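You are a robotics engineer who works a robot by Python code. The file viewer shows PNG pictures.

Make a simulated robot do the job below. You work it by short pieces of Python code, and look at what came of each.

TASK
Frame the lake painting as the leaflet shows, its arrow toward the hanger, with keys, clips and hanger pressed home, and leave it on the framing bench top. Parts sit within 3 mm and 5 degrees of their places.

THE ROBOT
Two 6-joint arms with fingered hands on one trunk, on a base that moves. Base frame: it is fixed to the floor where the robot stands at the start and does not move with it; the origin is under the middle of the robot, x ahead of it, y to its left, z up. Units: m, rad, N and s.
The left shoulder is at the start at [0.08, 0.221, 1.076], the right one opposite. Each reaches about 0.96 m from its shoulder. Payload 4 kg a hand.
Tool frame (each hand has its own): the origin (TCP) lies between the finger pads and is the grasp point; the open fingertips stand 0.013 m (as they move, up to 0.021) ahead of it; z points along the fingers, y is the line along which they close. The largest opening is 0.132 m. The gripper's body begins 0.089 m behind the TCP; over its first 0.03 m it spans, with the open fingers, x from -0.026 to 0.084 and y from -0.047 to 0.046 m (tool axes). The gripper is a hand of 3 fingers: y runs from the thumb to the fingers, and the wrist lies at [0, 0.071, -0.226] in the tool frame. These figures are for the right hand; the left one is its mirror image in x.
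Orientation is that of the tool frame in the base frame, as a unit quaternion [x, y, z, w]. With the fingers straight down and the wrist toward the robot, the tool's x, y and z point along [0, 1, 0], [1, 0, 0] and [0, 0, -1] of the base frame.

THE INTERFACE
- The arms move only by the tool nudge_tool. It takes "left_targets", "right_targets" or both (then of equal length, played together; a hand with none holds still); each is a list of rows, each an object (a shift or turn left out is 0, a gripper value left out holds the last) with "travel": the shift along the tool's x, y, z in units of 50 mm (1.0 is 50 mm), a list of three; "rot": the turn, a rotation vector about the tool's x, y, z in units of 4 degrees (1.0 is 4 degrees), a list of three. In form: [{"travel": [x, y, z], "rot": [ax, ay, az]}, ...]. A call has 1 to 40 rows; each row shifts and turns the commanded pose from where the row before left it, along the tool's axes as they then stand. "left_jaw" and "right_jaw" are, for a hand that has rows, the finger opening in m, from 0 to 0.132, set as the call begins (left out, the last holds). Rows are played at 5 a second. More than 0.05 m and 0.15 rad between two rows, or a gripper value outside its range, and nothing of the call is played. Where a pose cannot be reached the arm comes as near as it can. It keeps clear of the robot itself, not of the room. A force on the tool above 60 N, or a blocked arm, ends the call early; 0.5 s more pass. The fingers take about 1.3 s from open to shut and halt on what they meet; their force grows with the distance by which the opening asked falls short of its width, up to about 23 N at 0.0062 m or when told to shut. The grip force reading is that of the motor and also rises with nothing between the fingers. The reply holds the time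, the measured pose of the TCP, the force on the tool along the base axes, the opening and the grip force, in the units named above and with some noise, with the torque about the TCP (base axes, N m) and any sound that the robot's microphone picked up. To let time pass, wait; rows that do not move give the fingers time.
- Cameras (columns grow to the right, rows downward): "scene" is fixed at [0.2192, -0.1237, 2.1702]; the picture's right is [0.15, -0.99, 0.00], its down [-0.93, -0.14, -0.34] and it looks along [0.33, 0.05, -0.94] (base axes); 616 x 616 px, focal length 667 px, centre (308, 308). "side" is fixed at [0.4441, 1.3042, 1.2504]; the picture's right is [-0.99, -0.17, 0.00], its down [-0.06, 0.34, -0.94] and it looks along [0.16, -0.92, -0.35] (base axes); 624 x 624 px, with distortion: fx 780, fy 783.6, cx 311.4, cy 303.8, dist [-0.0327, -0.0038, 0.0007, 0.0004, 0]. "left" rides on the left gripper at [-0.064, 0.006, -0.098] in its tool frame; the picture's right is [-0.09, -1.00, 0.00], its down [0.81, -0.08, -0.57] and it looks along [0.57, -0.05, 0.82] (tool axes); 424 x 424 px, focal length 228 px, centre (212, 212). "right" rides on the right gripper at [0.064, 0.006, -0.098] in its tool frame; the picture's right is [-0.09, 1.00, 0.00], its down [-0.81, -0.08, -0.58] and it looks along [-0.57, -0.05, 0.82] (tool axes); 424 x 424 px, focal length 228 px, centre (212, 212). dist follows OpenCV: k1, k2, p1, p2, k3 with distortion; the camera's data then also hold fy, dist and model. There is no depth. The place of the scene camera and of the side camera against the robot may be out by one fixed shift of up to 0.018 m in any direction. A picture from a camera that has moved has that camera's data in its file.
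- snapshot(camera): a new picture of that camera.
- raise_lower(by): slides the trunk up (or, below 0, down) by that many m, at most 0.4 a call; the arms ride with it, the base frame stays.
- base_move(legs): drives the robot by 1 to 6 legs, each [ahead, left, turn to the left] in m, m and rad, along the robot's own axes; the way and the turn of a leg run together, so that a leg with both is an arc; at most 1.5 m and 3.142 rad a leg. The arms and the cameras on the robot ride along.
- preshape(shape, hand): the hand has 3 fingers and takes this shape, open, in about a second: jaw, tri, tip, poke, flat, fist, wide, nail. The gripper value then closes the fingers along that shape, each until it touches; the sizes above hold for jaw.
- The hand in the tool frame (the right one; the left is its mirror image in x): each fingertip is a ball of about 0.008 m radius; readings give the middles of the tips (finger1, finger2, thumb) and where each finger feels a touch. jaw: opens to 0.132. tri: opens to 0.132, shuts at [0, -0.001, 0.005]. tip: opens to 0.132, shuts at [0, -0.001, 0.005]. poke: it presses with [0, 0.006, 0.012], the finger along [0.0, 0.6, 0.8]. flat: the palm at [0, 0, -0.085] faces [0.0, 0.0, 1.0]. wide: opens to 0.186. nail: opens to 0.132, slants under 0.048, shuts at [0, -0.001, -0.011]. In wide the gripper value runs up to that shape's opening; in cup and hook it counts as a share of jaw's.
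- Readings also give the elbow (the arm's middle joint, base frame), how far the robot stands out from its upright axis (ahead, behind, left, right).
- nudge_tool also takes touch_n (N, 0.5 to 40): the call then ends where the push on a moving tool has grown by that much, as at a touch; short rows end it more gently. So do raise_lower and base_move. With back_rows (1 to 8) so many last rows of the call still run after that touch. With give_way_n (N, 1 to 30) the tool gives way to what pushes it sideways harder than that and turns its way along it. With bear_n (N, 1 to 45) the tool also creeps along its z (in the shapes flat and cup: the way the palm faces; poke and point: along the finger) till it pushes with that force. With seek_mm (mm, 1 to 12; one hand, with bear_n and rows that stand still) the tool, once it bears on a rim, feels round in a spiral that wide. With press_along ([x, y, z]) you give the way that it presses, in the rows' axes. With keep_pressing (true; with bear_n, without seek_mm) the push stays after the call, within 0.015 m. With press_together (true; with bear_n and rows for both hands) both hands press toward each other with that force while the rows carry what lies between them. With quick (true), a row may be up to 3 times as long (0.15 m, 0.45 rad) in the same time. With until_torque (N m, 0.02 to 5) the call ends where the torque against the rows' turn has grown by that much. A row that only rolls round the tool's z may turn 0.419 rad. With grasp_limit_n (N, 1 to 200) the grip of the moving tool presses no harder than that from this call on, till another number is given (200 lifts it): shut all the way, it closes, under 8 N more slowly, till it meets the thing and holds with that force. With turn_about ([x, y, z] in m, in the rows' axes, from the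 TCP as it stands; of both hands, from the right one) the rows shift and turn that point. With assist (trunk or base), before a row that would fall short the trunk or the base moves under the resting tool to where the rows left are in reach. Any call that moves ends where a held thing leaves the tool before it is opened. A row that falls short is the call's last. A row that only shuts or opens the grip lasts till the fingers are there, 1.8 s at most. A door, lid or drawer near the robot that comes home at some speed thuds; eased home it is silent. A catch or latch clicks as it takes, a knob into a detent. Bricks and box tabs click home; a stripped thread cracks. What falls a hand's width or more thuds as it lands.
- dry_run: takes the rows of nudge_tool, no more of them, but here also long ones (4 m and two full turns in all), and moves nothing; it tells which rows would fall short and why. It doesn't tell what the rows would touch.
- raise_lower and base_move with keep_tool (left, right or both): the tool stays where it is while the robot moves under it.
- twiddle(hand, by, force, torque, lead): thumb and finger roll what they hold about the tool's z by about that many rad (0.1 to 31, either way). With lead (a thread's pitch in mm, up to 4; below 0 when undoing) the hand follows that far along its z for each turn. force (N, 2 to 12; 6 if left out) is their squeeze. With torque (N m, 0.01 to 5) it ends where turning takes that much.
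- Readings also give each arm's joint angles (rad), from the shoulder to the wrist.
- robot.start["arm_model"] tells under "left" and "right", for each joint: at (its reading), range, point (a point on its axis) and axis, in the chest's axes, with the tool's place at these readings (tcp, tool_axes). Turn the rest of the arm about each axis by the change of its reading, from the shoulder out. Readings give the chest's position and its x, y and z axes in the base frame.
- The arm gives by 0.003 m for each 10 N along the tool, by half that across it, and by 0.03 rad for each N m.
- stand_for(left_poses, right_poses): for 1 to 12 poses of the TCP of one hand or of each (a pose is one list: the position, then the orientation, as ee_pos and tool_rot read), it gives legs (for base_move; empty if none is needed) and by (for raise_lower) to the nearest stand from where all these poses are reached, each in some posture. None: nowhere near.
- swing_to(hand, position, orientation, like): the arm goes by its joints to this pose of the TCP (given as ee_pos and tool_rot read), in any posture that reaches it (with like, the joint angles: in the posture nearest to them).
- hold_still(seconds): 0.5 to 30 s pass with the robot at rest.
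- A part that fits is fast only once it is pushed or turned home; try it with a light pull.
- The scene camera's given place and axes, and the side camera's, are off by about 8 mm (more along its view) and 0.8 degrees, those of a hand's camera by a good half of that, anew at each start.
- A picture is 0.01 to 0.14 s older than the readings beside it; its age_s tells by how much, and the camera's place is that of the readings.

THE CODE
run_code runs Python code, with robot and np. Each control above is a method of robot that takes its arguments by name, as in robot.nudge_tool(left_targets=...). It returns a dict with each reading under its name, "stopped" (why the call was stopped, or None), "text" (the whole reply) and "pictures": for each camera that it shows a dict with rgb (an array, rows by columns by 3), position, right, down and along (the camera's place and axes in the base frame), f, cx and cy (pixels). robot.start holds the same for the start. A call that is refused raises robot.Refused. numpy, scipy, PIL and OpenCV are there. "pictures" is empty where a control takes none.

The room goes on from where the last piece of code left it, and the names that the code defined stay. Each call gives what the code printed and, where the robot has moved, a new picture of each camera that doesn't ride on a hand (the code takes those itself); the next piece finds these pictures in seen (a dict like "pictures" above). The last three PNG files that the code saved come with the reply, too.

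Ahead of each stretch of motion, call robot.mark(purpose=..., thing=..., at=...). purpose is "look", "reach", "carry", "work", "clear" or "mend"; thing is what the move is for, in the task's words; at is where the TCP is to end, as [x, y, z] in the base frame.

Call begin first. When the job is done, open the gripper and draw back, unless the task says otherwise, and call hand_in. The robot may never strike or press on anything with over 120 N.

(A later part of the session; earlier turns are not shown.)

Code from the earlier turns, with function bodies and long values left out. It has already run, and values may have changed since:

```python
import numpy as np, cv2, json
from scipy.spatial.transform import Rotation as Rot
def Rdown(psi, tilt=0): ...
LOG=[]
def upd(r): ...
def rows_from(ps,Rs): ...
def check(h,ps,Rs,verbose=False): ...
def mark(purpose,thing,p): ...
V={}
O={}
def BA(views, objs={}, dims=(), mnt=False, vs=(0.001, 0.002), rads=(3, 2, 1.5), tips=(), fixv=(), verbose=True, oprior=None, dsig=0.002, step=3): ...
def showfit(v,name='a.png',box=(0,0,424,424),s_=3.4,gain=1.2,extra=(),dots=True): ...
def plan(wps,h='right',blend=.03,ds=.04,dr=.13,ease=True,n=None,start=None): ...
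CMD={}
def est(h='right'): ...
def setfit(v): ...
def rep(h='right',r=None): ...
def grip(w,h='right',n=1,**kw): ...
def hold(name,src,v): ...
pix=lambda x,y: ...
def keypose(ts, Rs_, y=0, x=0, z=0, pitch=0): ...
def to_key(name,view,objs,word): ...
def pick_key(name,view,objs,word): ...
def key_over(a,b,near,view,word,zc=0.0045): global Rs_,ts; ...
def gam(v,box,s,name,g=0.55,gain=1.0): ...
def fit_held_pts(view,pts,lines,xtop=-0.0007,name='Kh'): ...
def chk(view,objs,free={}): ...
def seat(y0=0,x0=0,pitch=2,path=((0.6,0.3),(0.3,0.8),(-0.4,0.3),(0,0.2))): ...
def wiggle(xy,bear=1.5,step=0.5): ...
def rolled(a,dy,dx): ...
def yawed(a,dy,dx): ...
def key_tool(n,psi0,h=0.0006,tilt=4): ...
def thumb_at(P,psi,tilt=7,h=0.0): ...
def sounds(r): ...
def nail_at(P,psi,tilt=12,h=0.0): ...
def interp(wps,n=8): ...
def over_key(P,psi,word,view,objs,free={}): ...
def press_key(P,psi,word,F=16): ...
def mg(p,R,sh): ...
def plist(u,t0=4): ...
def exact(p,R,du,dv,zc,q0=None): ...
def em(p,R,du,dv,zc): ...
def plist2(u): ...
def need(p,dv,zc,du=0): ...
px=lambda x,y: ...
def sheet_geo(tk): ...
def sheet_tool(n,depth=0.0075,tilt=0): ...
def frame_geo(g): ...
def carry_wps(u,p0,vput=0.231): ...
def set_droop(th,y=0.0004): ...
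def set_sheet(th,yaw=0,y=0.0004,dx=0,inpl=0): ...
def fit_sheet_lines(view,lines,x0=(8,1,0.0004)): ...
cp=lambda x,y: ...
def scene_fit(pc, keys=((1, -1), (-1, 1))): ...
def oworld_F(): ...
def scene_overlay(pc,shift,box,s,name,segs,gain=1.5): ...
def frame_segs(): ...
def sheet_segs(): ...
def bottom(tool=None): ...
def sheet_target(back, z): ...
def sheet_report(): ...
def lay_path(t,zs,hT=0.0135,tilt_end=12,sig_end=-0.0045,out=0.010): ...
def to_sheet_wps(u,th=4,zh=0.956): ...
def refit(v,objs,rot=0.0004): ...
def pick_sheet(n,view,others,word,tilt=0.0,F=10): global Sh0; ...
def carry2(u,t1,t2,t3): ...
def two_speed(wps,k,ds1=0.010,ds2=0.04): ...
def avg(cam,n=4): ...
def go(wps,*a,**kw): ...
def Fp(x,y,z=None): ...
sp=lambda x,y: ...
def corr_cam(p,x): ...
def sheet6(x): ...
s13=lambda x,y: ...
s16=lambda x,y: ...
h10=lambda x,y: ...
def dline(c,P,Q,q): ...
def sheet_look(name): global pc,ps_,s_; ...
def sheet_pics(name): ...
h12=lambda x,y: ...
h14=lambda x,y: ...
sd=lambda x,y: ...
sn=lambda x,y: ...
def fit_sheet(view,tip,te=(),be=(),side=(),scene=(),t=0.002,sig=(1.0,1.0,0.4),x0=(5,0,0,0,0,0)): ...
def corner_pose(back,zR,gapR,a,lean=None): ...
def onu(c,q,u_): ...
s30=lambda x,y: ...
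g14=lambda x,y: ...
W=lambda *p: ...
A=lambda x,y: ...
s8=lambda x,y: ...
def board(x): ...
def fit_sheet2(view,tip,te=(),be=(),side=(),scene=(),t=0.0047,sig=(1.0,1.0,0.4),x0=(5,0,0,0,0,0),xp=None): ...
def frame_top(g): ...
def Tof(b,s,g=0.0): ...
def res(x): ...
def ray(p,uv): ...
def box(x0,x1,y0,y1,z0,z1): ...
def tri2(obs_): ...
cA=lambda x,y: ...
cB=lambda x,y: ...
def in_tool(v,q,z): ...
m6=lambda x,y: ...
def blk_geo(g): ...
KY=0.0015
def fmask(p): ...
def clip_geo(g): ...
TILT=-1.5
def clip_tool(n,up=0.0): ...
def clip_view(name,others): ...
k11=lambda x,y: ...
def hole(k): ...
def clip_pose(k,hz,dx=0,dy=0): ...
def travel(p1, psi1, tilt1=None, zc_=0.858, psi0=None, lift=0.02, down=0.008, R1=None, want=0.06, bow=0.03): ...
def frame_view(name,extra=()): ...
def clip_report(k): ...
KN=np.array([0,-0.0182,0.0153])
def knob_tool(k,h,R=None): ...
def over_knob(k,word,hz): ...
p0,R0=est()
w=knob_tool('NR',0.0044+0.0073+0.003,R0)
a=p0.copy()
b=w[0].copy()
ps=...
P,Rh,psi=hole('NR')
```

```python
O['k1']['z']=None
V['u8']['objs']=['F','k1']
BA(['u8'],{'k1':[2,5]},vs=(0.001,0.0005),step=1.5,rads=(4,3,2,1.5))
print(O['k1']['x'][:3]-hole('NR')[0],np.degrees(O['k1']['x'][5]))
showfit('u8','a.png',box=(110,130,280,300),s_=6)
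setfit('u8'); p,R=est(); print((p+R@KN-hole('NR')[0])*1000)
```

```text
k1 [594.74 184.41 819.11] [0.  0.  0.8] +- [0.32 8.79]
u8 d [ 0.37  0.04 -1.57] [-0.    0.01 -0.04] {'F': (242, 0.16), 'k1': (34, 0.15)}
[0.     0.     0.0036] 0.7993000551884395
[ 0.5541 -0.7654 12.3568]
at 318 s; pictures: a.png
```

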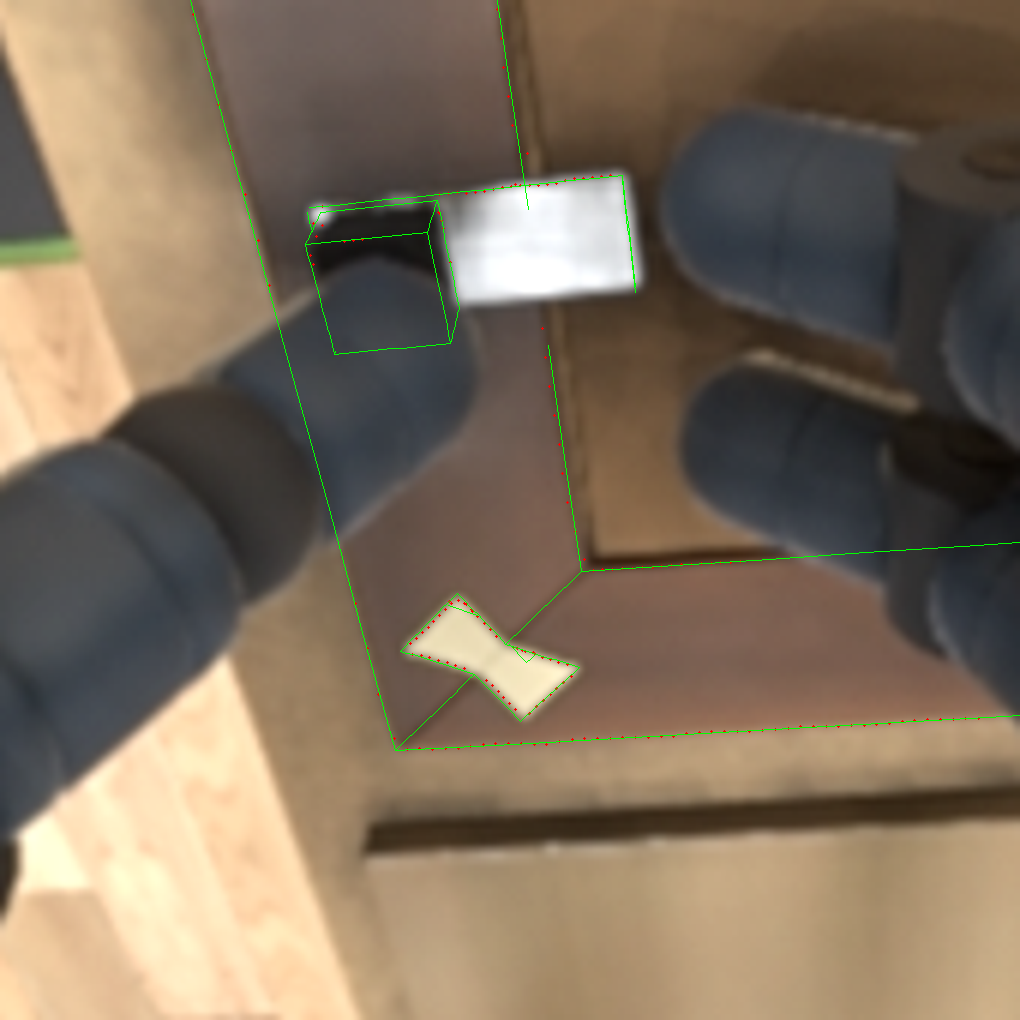

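```python
def press_knob(k,word,F=16):
    p,R=est(); P=hole(k)[0]; print('nail offset',np.round((p+R@KN-P)*1000,1))
    w0=knob_tool(k,0.0105,R); w1=knob_tool(k,-0.004,R)
    mark('work','press '+word+' home',knob_tool(k,0.009,R)[0])
    r=go([w0,w1],ds=0.002,dr=0.04,blend=0.0,ease=False,touch_n=F); print(sounds(r)); return r
r=press_knob('NR','clip 1')
frame_view('u9',['k1'])
BA(['u9'],{'k1':[2,5]},vs=(0.001,0.0005),step=1.5,rads=(4,3,2,1.5))
print(O['k1']['x'][:3]-hole('NR')[0],np.degrees(O['k1']['x'][5]))
showfit('u9','a.png',box=(110,130,280,300),s_=6)
setfit('u9'); p,R=est(); print((p+R@KN-hole('NR')[0])*1000)
```

```text
nail offset [ 0.6 -0.8 12.4]
check right rows 9 min margins [1.3  1.33 0.96 2.47 0.13 2.43] ik err 0.0000 max dq 0.01 end q [-0.57  0.2   1.    0.38 -1.82  0.55]
t 320.2 right p [0.6142 0.1847 0.8399] psi -0.2 F [0.3 0.4 3. ] w 0.0168 grip 0.0 stopped stopped in row 8 (right hand): the force on the tool changed by as much as was asked; the commanded pose now lies on the row's line, as far along as the tool got
    {'right_touch': [None, None, [-0.002, -0.0191, 0.0145]], 'heard': 'snap', 'stopped in row 8 (right hand)': "the force on the tool changed by as much as was asked; the commanded pose now lies on the row's line, as far along as the tool got"}
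   cam [0.6142 0.1834 0.8402] err mm [ 0.9 -0.8 13.9] deg [0.17 0.69 0.19]
['heard: snap']
u9 d [ 0.45  0.28 -0.74] [-0.    0.01 -0.01] {'F': (223, 0.11)}
k1 [594.74 184.41 817.59] [0.   0.   0.14] +- [0.34 9.24]
u9 d [ 0.43  0.36 -0.69] [-0.01  0.02 -0.02] {'F': (238, 0.11), 'k1': (32, 0.19)}
[0.    0.    0.002] 0.1433021105533666
[ 1.0971 -0.0579  9.3028]
at 320 s; pictures: scene, side, a.png
```

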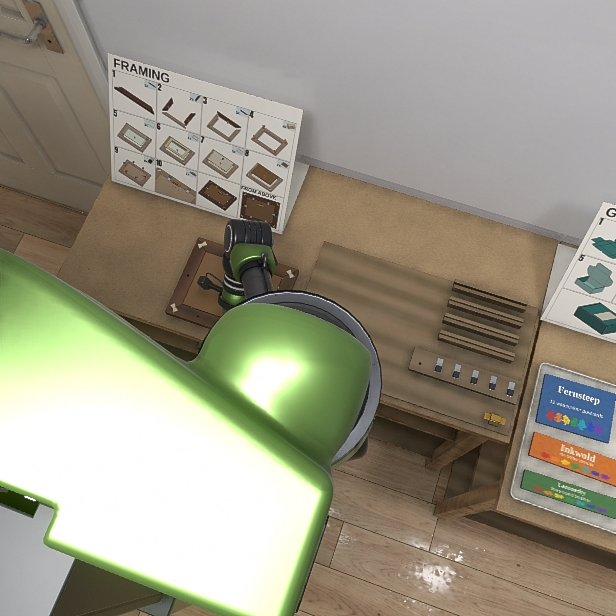

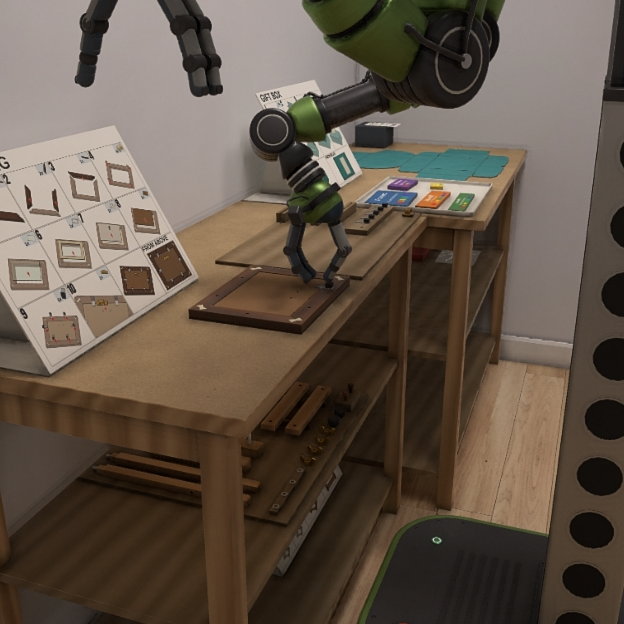

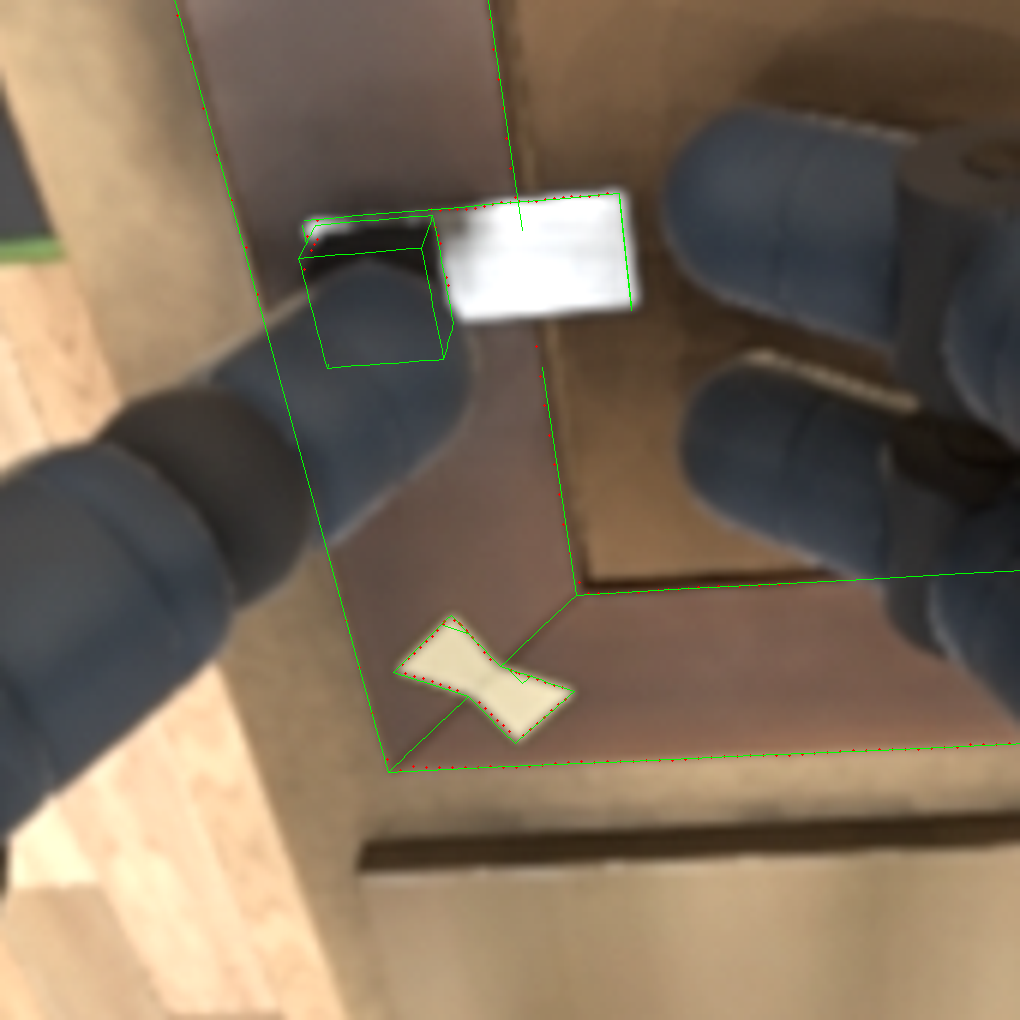

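```python
def to_clip(n,word,view,others,psi0=None):
    p,R=clip_tool(n,0.017)
    w=travel(p,np.degrees(O[n]['x'][5]),R1=R,want=0.04,psi0=psi0)
    mark('reach',word,clip_tool(n,0)[0])
    r=go(w,blend=0.012,ds=0.04,dr=0.14,still=2,jaw=0.0155)
    clip_view(view,[n]+others+['blk']); showfit(view,'a.png',box=(110,110,320,320),s_=4.8)
    p1,R1=est(); print('offset to grasp',np.round((clip_tool(n,0)[0]-p1)*1000,1))
print(TILT,KY)
to_clip('c2','clip 2','v0',['c3','c4','c5','c6'])
```

```text
-1.5 0.0015
extra lean 8 margins [0.07 0.06 0.05 0.05 0.05 0.05]
check right rows 13 min margins [1.3  1.16 1.01 2.47 0.04 2.43] ik err 0.0000 max dq 0.11 end q [ 0.46  0.22  1.05 -0.32 -1.92 -0.47]
t 323.5 right p [ 0.6488 -0.235   0.851 ] psi -0.1 F [ 0.1 -0.9 -0.4] w 0.0167 grip 0.0 stopped None
   cam [ 0.6469 -0.2348  0.8515] err mm [-4.2 -0.8  0.6] deg [ 0.05 -0.71 -0.08]
v0 d [-1.42 -0.84 -0.95] [-0.03 -0.   -0.14] {'c2': (25, 0.15), 'c3': (27, 0.22), 'c4': (53, 0.18), 'c5': (46, 0.15), 'c6': (39, 0.19), 'blk': (270, 0.26)}
[ 0.6482 -0.2352  0.8502]
offset to grasp [  2.9   1.2 -16.2]
at 323 s; pictures: scene, side, a.png
```

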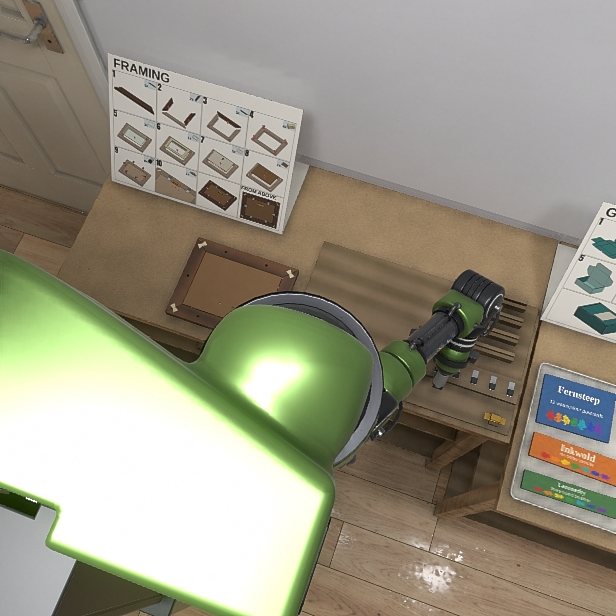

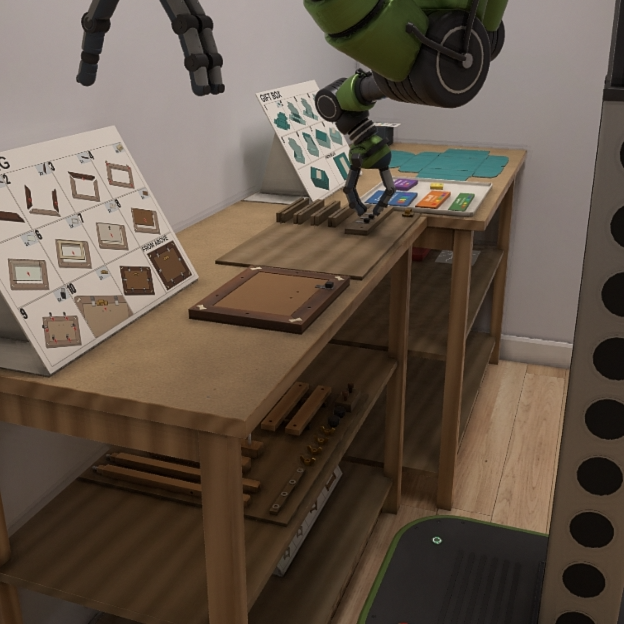

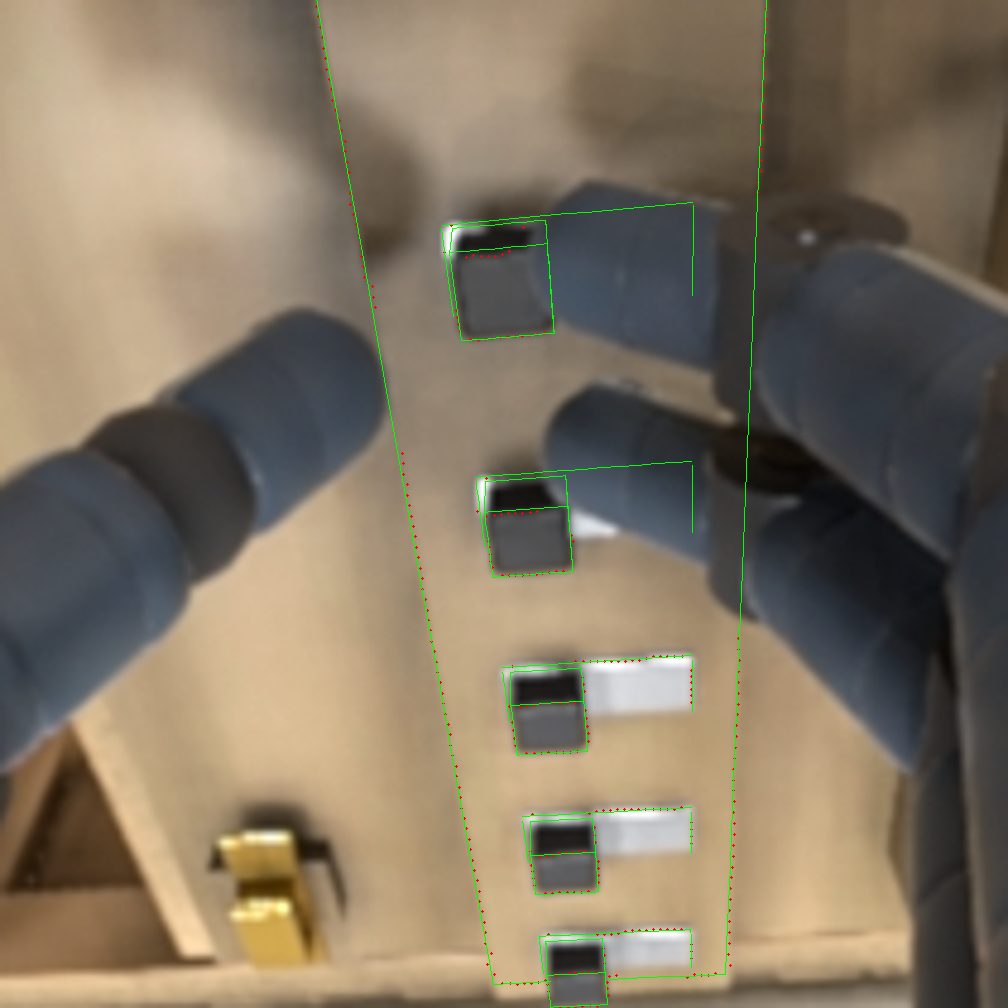

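```python
def down_to_clip(n,word,view,others):
    p0,R0=est(); a=clip_tool(n,0.009); b=clip_tool(n,0.003); c=clip_tool(n,-0.003)
    ps,Rs=plan([a,b],'right',0.003,0.004,0.1,False,None,start=est())
    ps=list(ps)+[b[0]+(c[0]-b[0])*k/5 for k in range(1,6)]; Rs=list(Rs)+[c[1]]*5
    ps.append(ps[-1]+np.array([0,0,0.0004])); Rs.append(Rs[-1])
    mark('reach',word,clip_tool(n,0)[0])
    r=upd(robot.nudge_tool(right_targets=rows_from(ps,Rs),touch_n=1.5,back_rows=1)); rep()
    clip_view(view,[n]+others+['blk']); showfit(view,'a.png',box=(110,110,320,320),s_=4.8)
    p1,R1=est(); print('offset to grasp',np.round((clip_tool(n,0)[0]-p1)*1000,1),'rot',np.round(np.degrees(Rot.from_matrix(clip_tool(n,0)[1]@R1.T).as_rotvec()),2))
down_to_clip('c2','clip 2','v1',['c3','c4','c5','c6'])
```

```text
t 325.9 right p [ 0.6526 -0.2345  0.8349] psi 0.2 F [-0.7  0.1  0. ] w 0.0165 grip 0.1 stopped stopped in row 10 (right hand): the force on the tool changed by as much as was asked; the commanded pose now lies on the row's line, as far along as the tool got
    {'stopped in row 10 (right hand)': "the force on the tool changed by as much as was asked; the commanded pose now lies on the row's line, as far along as the tool got"}
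v1 d [ 0.63 -0.27 -1.2 ] [-0.04 -0.   -0.08] {'c2': (37, 0.34), 'c3': (42, 0.26), 'c4': (53, 0.17), 'c5': (39, 0.17), 'c6': (37, 0.15), 'blk': (274, 0.22)}
[ 0.6526 -0.2347  0.8335]
offset to grasp [-1.5  0.7  0.5] rot [ 0.13  0.22 -0.12]
at 326 s; pictures: scene, side, a.png
```

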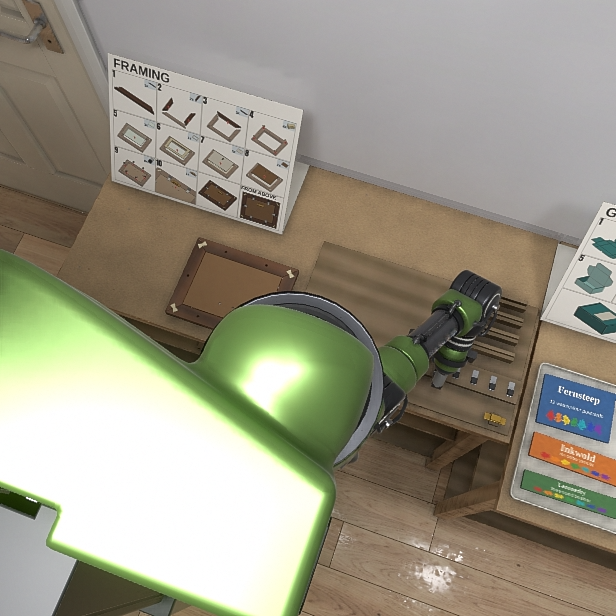

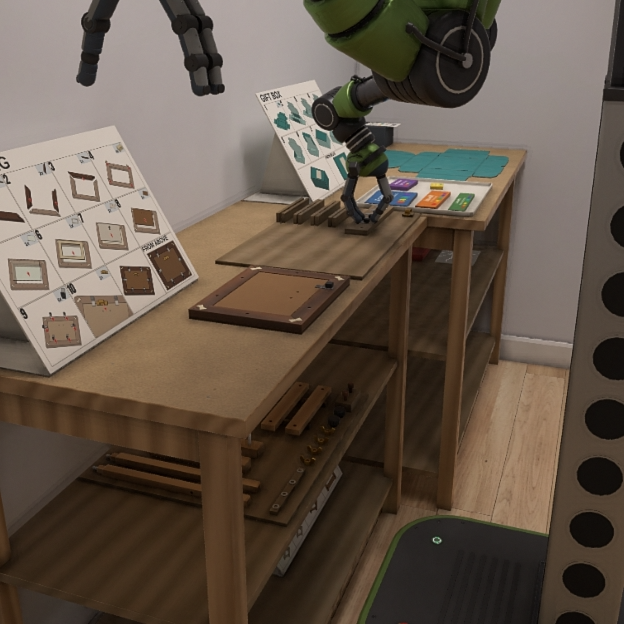

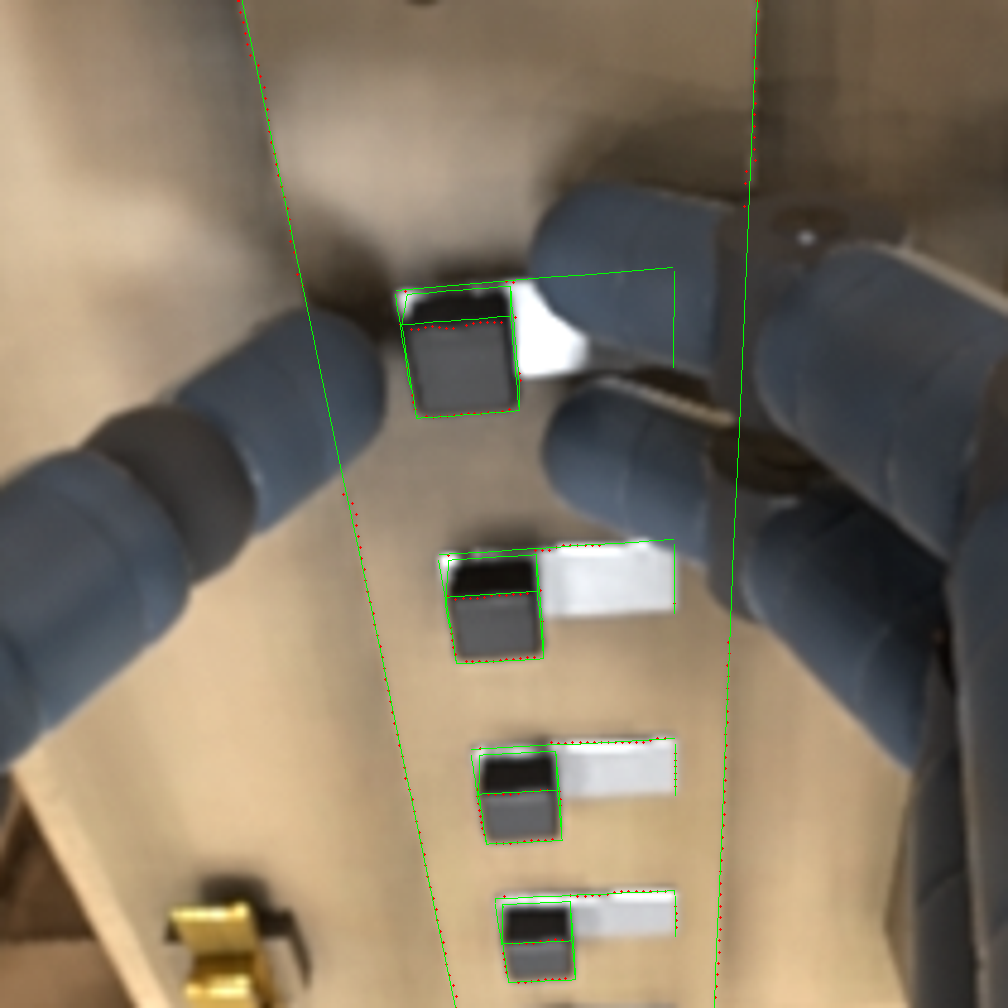

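```python
def shut_on_clip(n,word,view,others):
    p0,R0=est(); pt,Rt=clip_tool(n,0); d=pt-p0; d[2]=np.clip(d[2],0,0.0004)
    if np.linalg.norm(d[:2])<0.0007: d[:]=0
    rows=[{'travel':list(R0.T@d/0.05),'rot':[0,0,0]}]+[{'travel':[0,0,0],'rot':[0,0,0]}]*4
    mark('reach',word,p0+d)
    r=upd(robot.nudge_tool(right_targets=rows,right_jaw=0.0,grasp_limit_n=5)); CMD[('right',len(LOG))]=(p0+d,R0); rep(); print(r['right_fingertips'])
    clip_view(view,[n]+others+['blk']); showfit(view,'a.png',box=(110,110,320,320),s_=4.8)
    hold('Ch',n,view); print('in hand',np.round(O['Ch']['x'][:3]*1000,2))
shut_on_clip('c2','clip 2','v2',['c3','c4','c5','c6'])
```

```text
t 327.2 right p [ 0.6509 -0.2328  0.8352] psi 0.2 F [-0.   0.2  0.2] w 0.0075 grip 4.6 stopped None
    {'right_touch': [[0.0048, 0.0064, 0.0048], [-0.0068, 0.0077, 0.0051], [0.0001, -0.0048, 0.0048]]}
[[0.0125, 0.0103, 0.0045], [-0.0114, 0.0113, 0.0047], [0.0, -0.0119, 0.0032]]
v2 d [ 0.06 -0.08 -0.44] [-0.04  0.   -0.03] {'c2': (18, 0.25), 'c3': (34, 0.39), 'c4': (51, 0.12), 'c5': (39, 0.17), 'c6': (37, 0.15), 'blk': (192, 0.18)}
[ 0.6508 -0.2336  0.8339]
in hand [-0.33  2.12 12.21]
at 327 s; pictures: scene, side, a.png
```

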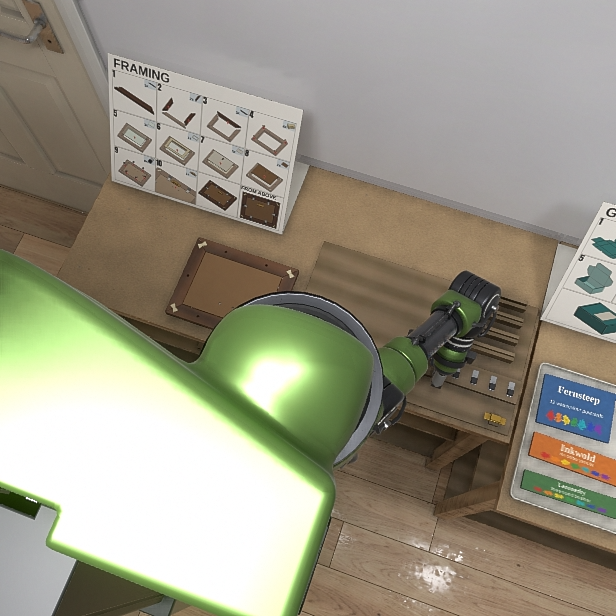

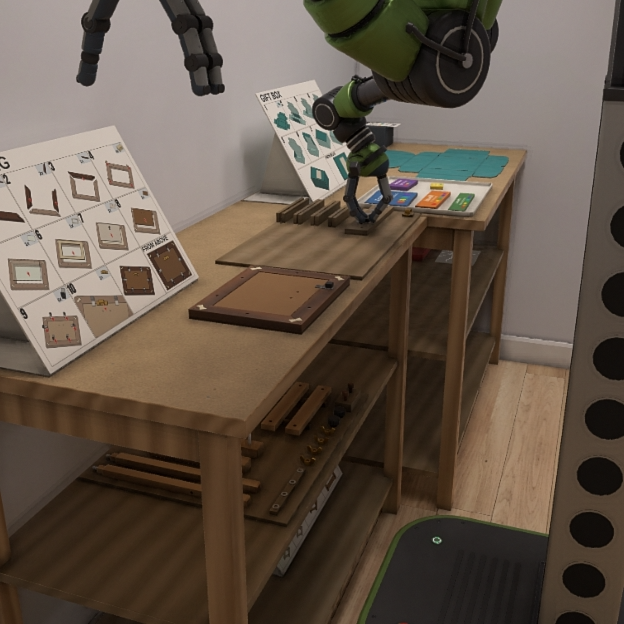

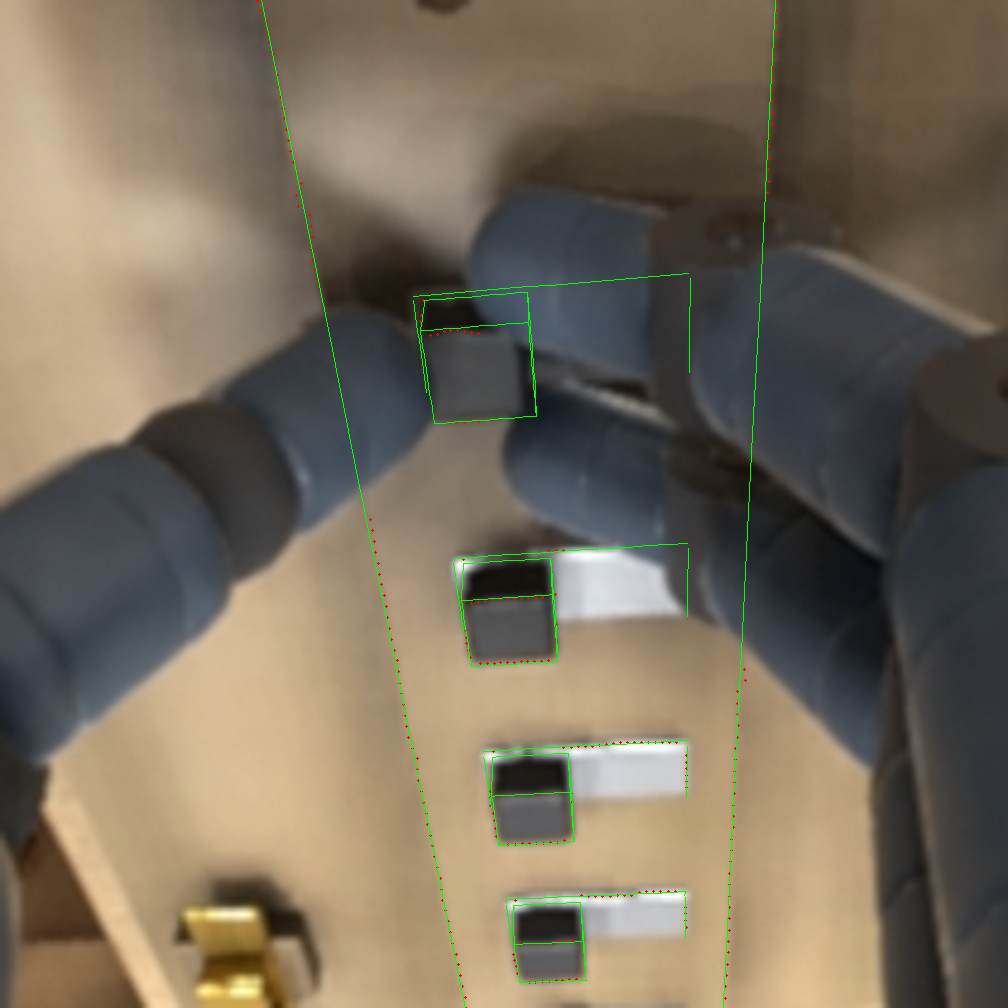

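```python
gam('v2',(170,140,290,260),8,'a.png',0.6,1.6)
print([k for k in V if k[0] in 'tu'])
for k in V:
    if k[0] in 'tu' and len(k)<=3: print(k,V[k]['w'],np.round(V[k]['tips']*1000,1).tolist())
```

```text
['t0', 't1', 't2', 't3', 't4', 't5', 't6', 't7', 't8', 'u0', 'u1', 'u2', 'u3', 'u4', 'u5', 'u6', 'u7', 'u8', 'u9']
t0 0.0157 [[11.5, 15.9, 5.0], [-12.3, 16.0, 5.4], [-0.8, -17.4, 4.3]]
t1 0.0 [[12.1, 6.9, 5.3], [-12.3, 6.8, 4.1], [-0.2, -7.4, 4.0]]
t2 0.0 [[12.1, 6.9, 5.3], [-11.7, 6.2, 4.6], [-0.2, -7.4, 4.0]]
t3 0.0 [[12.1, 6.9, 5.3], [-11.7, 6.2, 4.6], [-0.2, -7.4, 4.0]]
t4 0.0 [[12.2, 7.2, 3.4], [-11.7, 6.2, 4.6], [-0.2, -7.4, 4.0]]
t5 0.0 [[12.2, 7.2, 3.4], [-11.7, 6.2, 4.6], [-0.2, -7.4, 4.0]]
t6 0.0 [[12.2, 7.2, 3.4], [-11.7, 6.2, 4.6], [-0.2, -7.4, 4.0]]
t7 0.0497 [[11.9, 32.8, 5.3], [-12.2, 33.0, 6.4], [-0.2, -34.4, 4.3]]
t8 0.0497 [[11.9, 32.8, 5.3], [-12.2, 33.0, 6.4], [-0.2, -34.4, 4.3]]
u0 0.0157 [[11.2, 15.8, 6.1], [-12.0, 16.5, 5.3], [-0.2, -17.1, 4.1]]
u1 0.0075 [[12.2, 8.6, 5.3], [-11.4, 9.1, 4.6], [0.6, -14.5, 3.8]]
u2 0.0152 [[12.1, 14.8, 5.3], [-12.0, 14.8, 5.0], [0.1, -16.8, 4.5]]
u3 0.0051 [[12.8, 10.6, 5.0], [-11.8, 10.4, 5.1], [-0.3, -10.9, 4.4]]
u4 0.005 [[12.8, 10.6, 5.0], [-11.8, 10.4, 5.1], [-0.3, -10.9, 4.4]]
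u5 0.0049 [[12.8, 10.6, 5.0], [-11.8, 10.4, 5.1], [-0.3, -10.9, 4.4]]
u6 0.0047 [[12.8, 10.6, 5.0], [-11.8, 10.4, 5.1], [-0.3, -10.9, 4.4]]
u7 0.0046 [[12.8, 10.6, 5.0], [-11.8, 10.4, 5.1], [-0.3, -10.9, 4.4]]
u8 0.0154 [[11.9, 16.2, 4.4], [-12.1, 15.5, 5.1], [0.4, -16.9, 3.4]]
u9 0.0168 [[11.9, 16.2, 4.4], [-12.1, 15.5, 5.1], [-0.4, -18.5, 4.3]]
at 327 s; pictures: a.png
```

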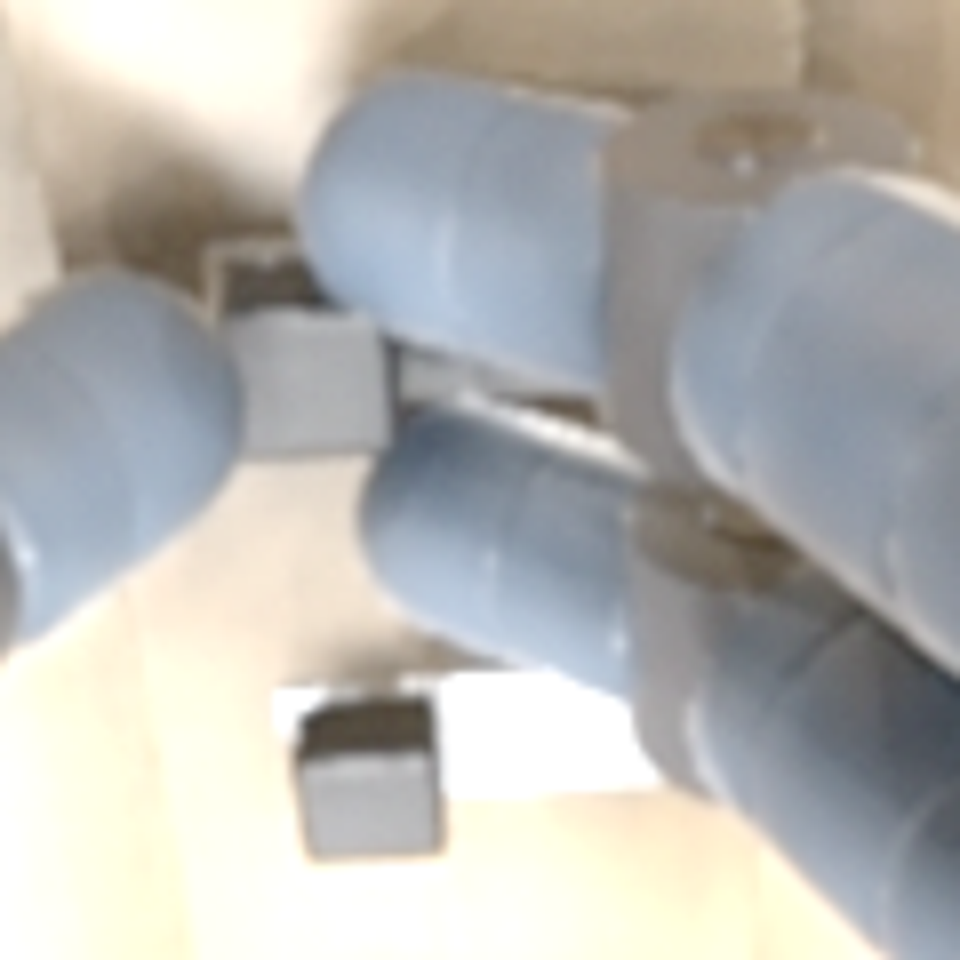

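```python
def carry_clip(k,word,view,psi1=None,hz=0.017,psi0=None,zc_=0.858,bow=0.03,want=0.04,extra=()):
    p0,R0=est(); p,R=clip_pose(k,hz); psi1=hole(k)[2] if psi1 is None else psi1
    w=travel(p,psi1,R1=R,want=want,psi0=psi0,zc_=zc_,bow=bow)
    w[0]=(np.array([p0[0],p0[1],zc_-0.001]),R0)
    # first rows: slowly straight up out of the holder
    up=[(p0+np.array([0,0,s]),R0) for s in (0.002,0.006,0.012)]
    ps,Rs=plan(w,'right',0.008,0.04,0.14,True,None,start=up[-1])
    ps=[p0]+[u[0] for u in up[:-1]]+list(ps); Rs=[R0]*3+list(Rs)
    m,e=check('right',ps,Rs)
    if m<0 or e>0.002: raise RuntimeError('reach')
    rows=rows_from(ps,Rs)+[{'travel':[0,0,0],'rot':[0,0,0]}]*2; assert len(rows)<=40,len(rows)
    mark('carry',word+' to its hole in the rail',clip_pose(k,0.004)[0])
    r=upd(robot.nudge_tool(right_targets=rows))
    if not r['stopped']: CMD[('right',len(LOG))]=(ps[-1],Rs[-1])
    rep(); print(r['right_fingertips'],sounds(r))
    frame_view(view,['Ch']+list(extra)); clip_report(k); showfit(view,'a.png',box=(130,130,300,300),s_=6); gam(view,(170,140,290,260),8,'b.png',0.6,1.6)
carry_clip('NL','clip 2','v3',extra=['k1'])
```

```text
extra lean 8 margins [0.05 0.04 0.04 0.06 0.09 0.14 0.19]
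check right rows 19 min margins [1.08 1.14 0.83 2.37 0.04 2.26] ik err 0.0000 max dq 0.12 end q [-0.78  0.33  0.87  0.49 -1.74  0.73]
t 328.8 right p [ 0.6525 -0.2192  0.8556] psi 0.2 F [ 0.4 -0.1 -0.2] w 0.0 grip 5.5 stopped stopped in row 6 (right hand): the held thing left the tool; the commanded pose is now the measured one
    {'stopped in row 6 (right hand)': 'the held thing left the tool; the commanded pose is now the measured one'}
[[0.0109, 0.0051, 0.0048], [-0.0121, 0.0049, 0.005], [0.0004, -0.0071, 0.0042]] []
Traceback (most recent call last):
  File "code234", line 16, in carry_clip
    frame_view(view,['Ch']+list(extra)); clip_report(k); showfit(view,'a.png',box=(130,130,300,300),s_=6); gam(view,(170,140,290,260),8,'b.png',0.6,1.6)
    ~~~~~~~~~~^^^^^^^^^^^^^^^^^^^^^^^^^
  File "code220", line 24, in frame_view
    BA([name],{},vs=(0.001,0.0005),step=2,rads=(4,3,2,1.5)); setfit(name); V[name]['objs']=['F']+list(extra)
    ~~^^^^^^^^^^^^^^^^^^^^^^^^^^^^^^^^^^^^^^^^^^^^^^^^^^^^^
  File "code22", line 61, in BA
    s=least_squares(res,x0,x_scale=.001,max_nfev=12,ftol=1e-5)
  File "code22", line 56, in res
    e=np.concatenate(list(o.values())); e=e/(1+(e/.35)**2)**.25/.5
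ValueError: need at least one array to concatenate
at 329 s; pictures: scene, side
```

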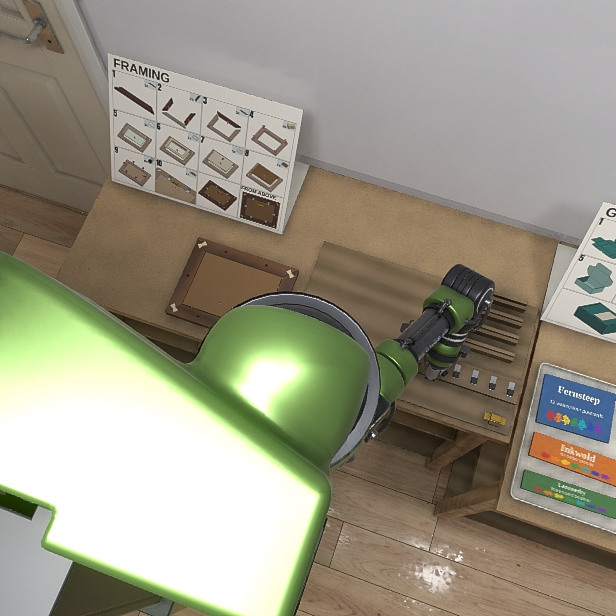

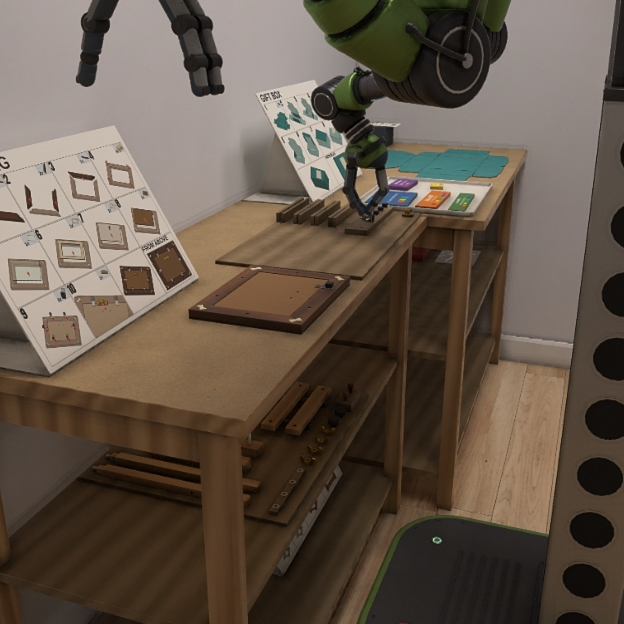

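```python
clip_view('v3',['c3','c4','c5','c6','blk']); showfit('v3','a.png',box=(60,60,364,364),s_=3.3,extra=['c2']); gam('v3',(150,120,300,270),6.5,'b.png',0.6,1.4)
```

```text
v3 d [ 0.1   0.58 -0.36] [-0.01  0.   -0.09] {'c3': (29, 0.21), 'c4': (47, 0.16), 'c5': (36, 0.16), 'c6': (30, 0.14), 'blk': (162, 0.24)}
[ 0.6523 -0.2186  0.8547]
at 329 s; pictures: a.png, b.png
```

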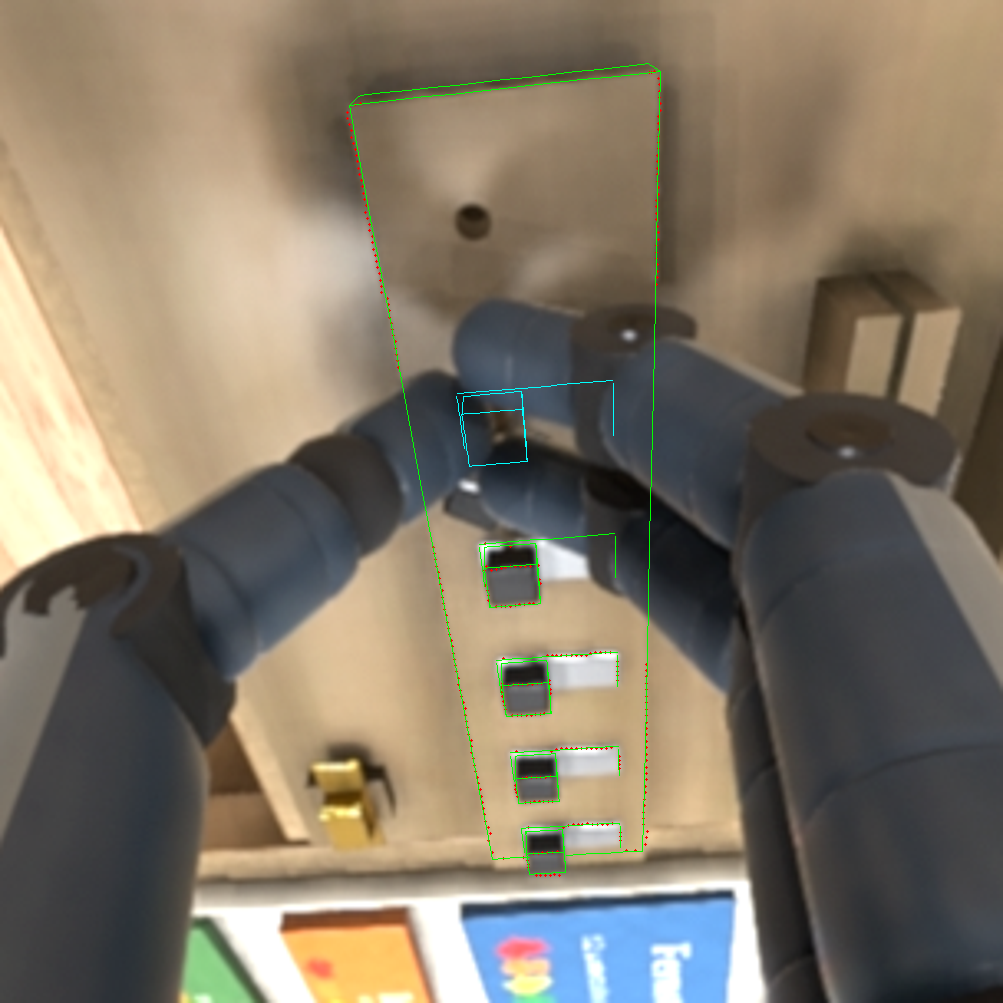

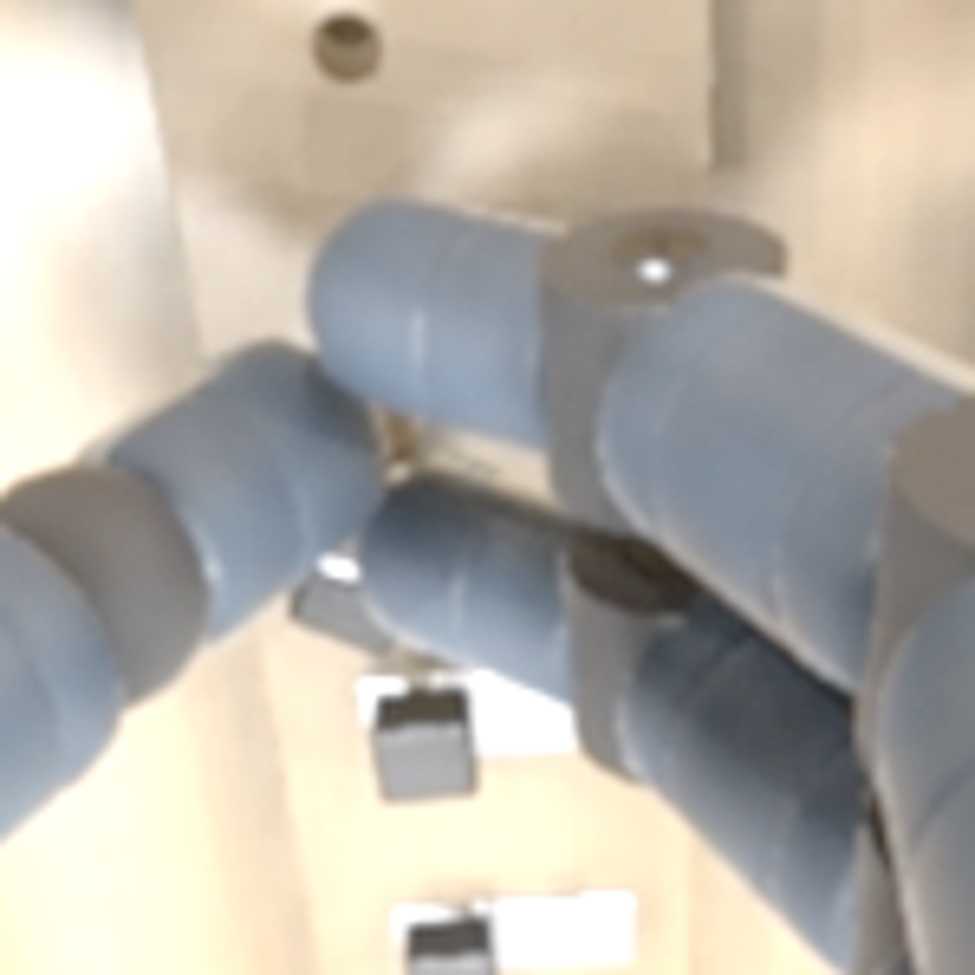

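```python
mark('mend','open the fingers to see the slipped clip 2',est()[0])
grip(0.05,n=3)
clip_view('v4',['c3','c4','c5','c6','blk']); showfit('v4','a.png',box=(60,60,364,364),s_=3.3); gam('v4',(170,150,280,260),9,'b.png',0.7,1.15)
```

```text
t 330.3 right p [ 0.6526 -0.219   0.8556] psi 0.2 F [ 0.1 -0.1  0. ] w 0.05 grip 0.1 stopped None
   tips [[0.0124, 0.033, 0.0062], [-0.0116, 0.0331, 0.005], [0.0, -0.0336, 0.004]]
v4 d [ 0.31 -1.61  0.22] [-0.02  0.   -0.05] {'c3': (53, 0.24), 'c4': (47, 0.17), 'c5': (36, 0.15), 'c6': (30, 0.26), 'blk': (221, 0.17)}
[ 0.6523 -0.2202  0.8556]
at 330 s; pictures: scene, side, a.png, b.png
```

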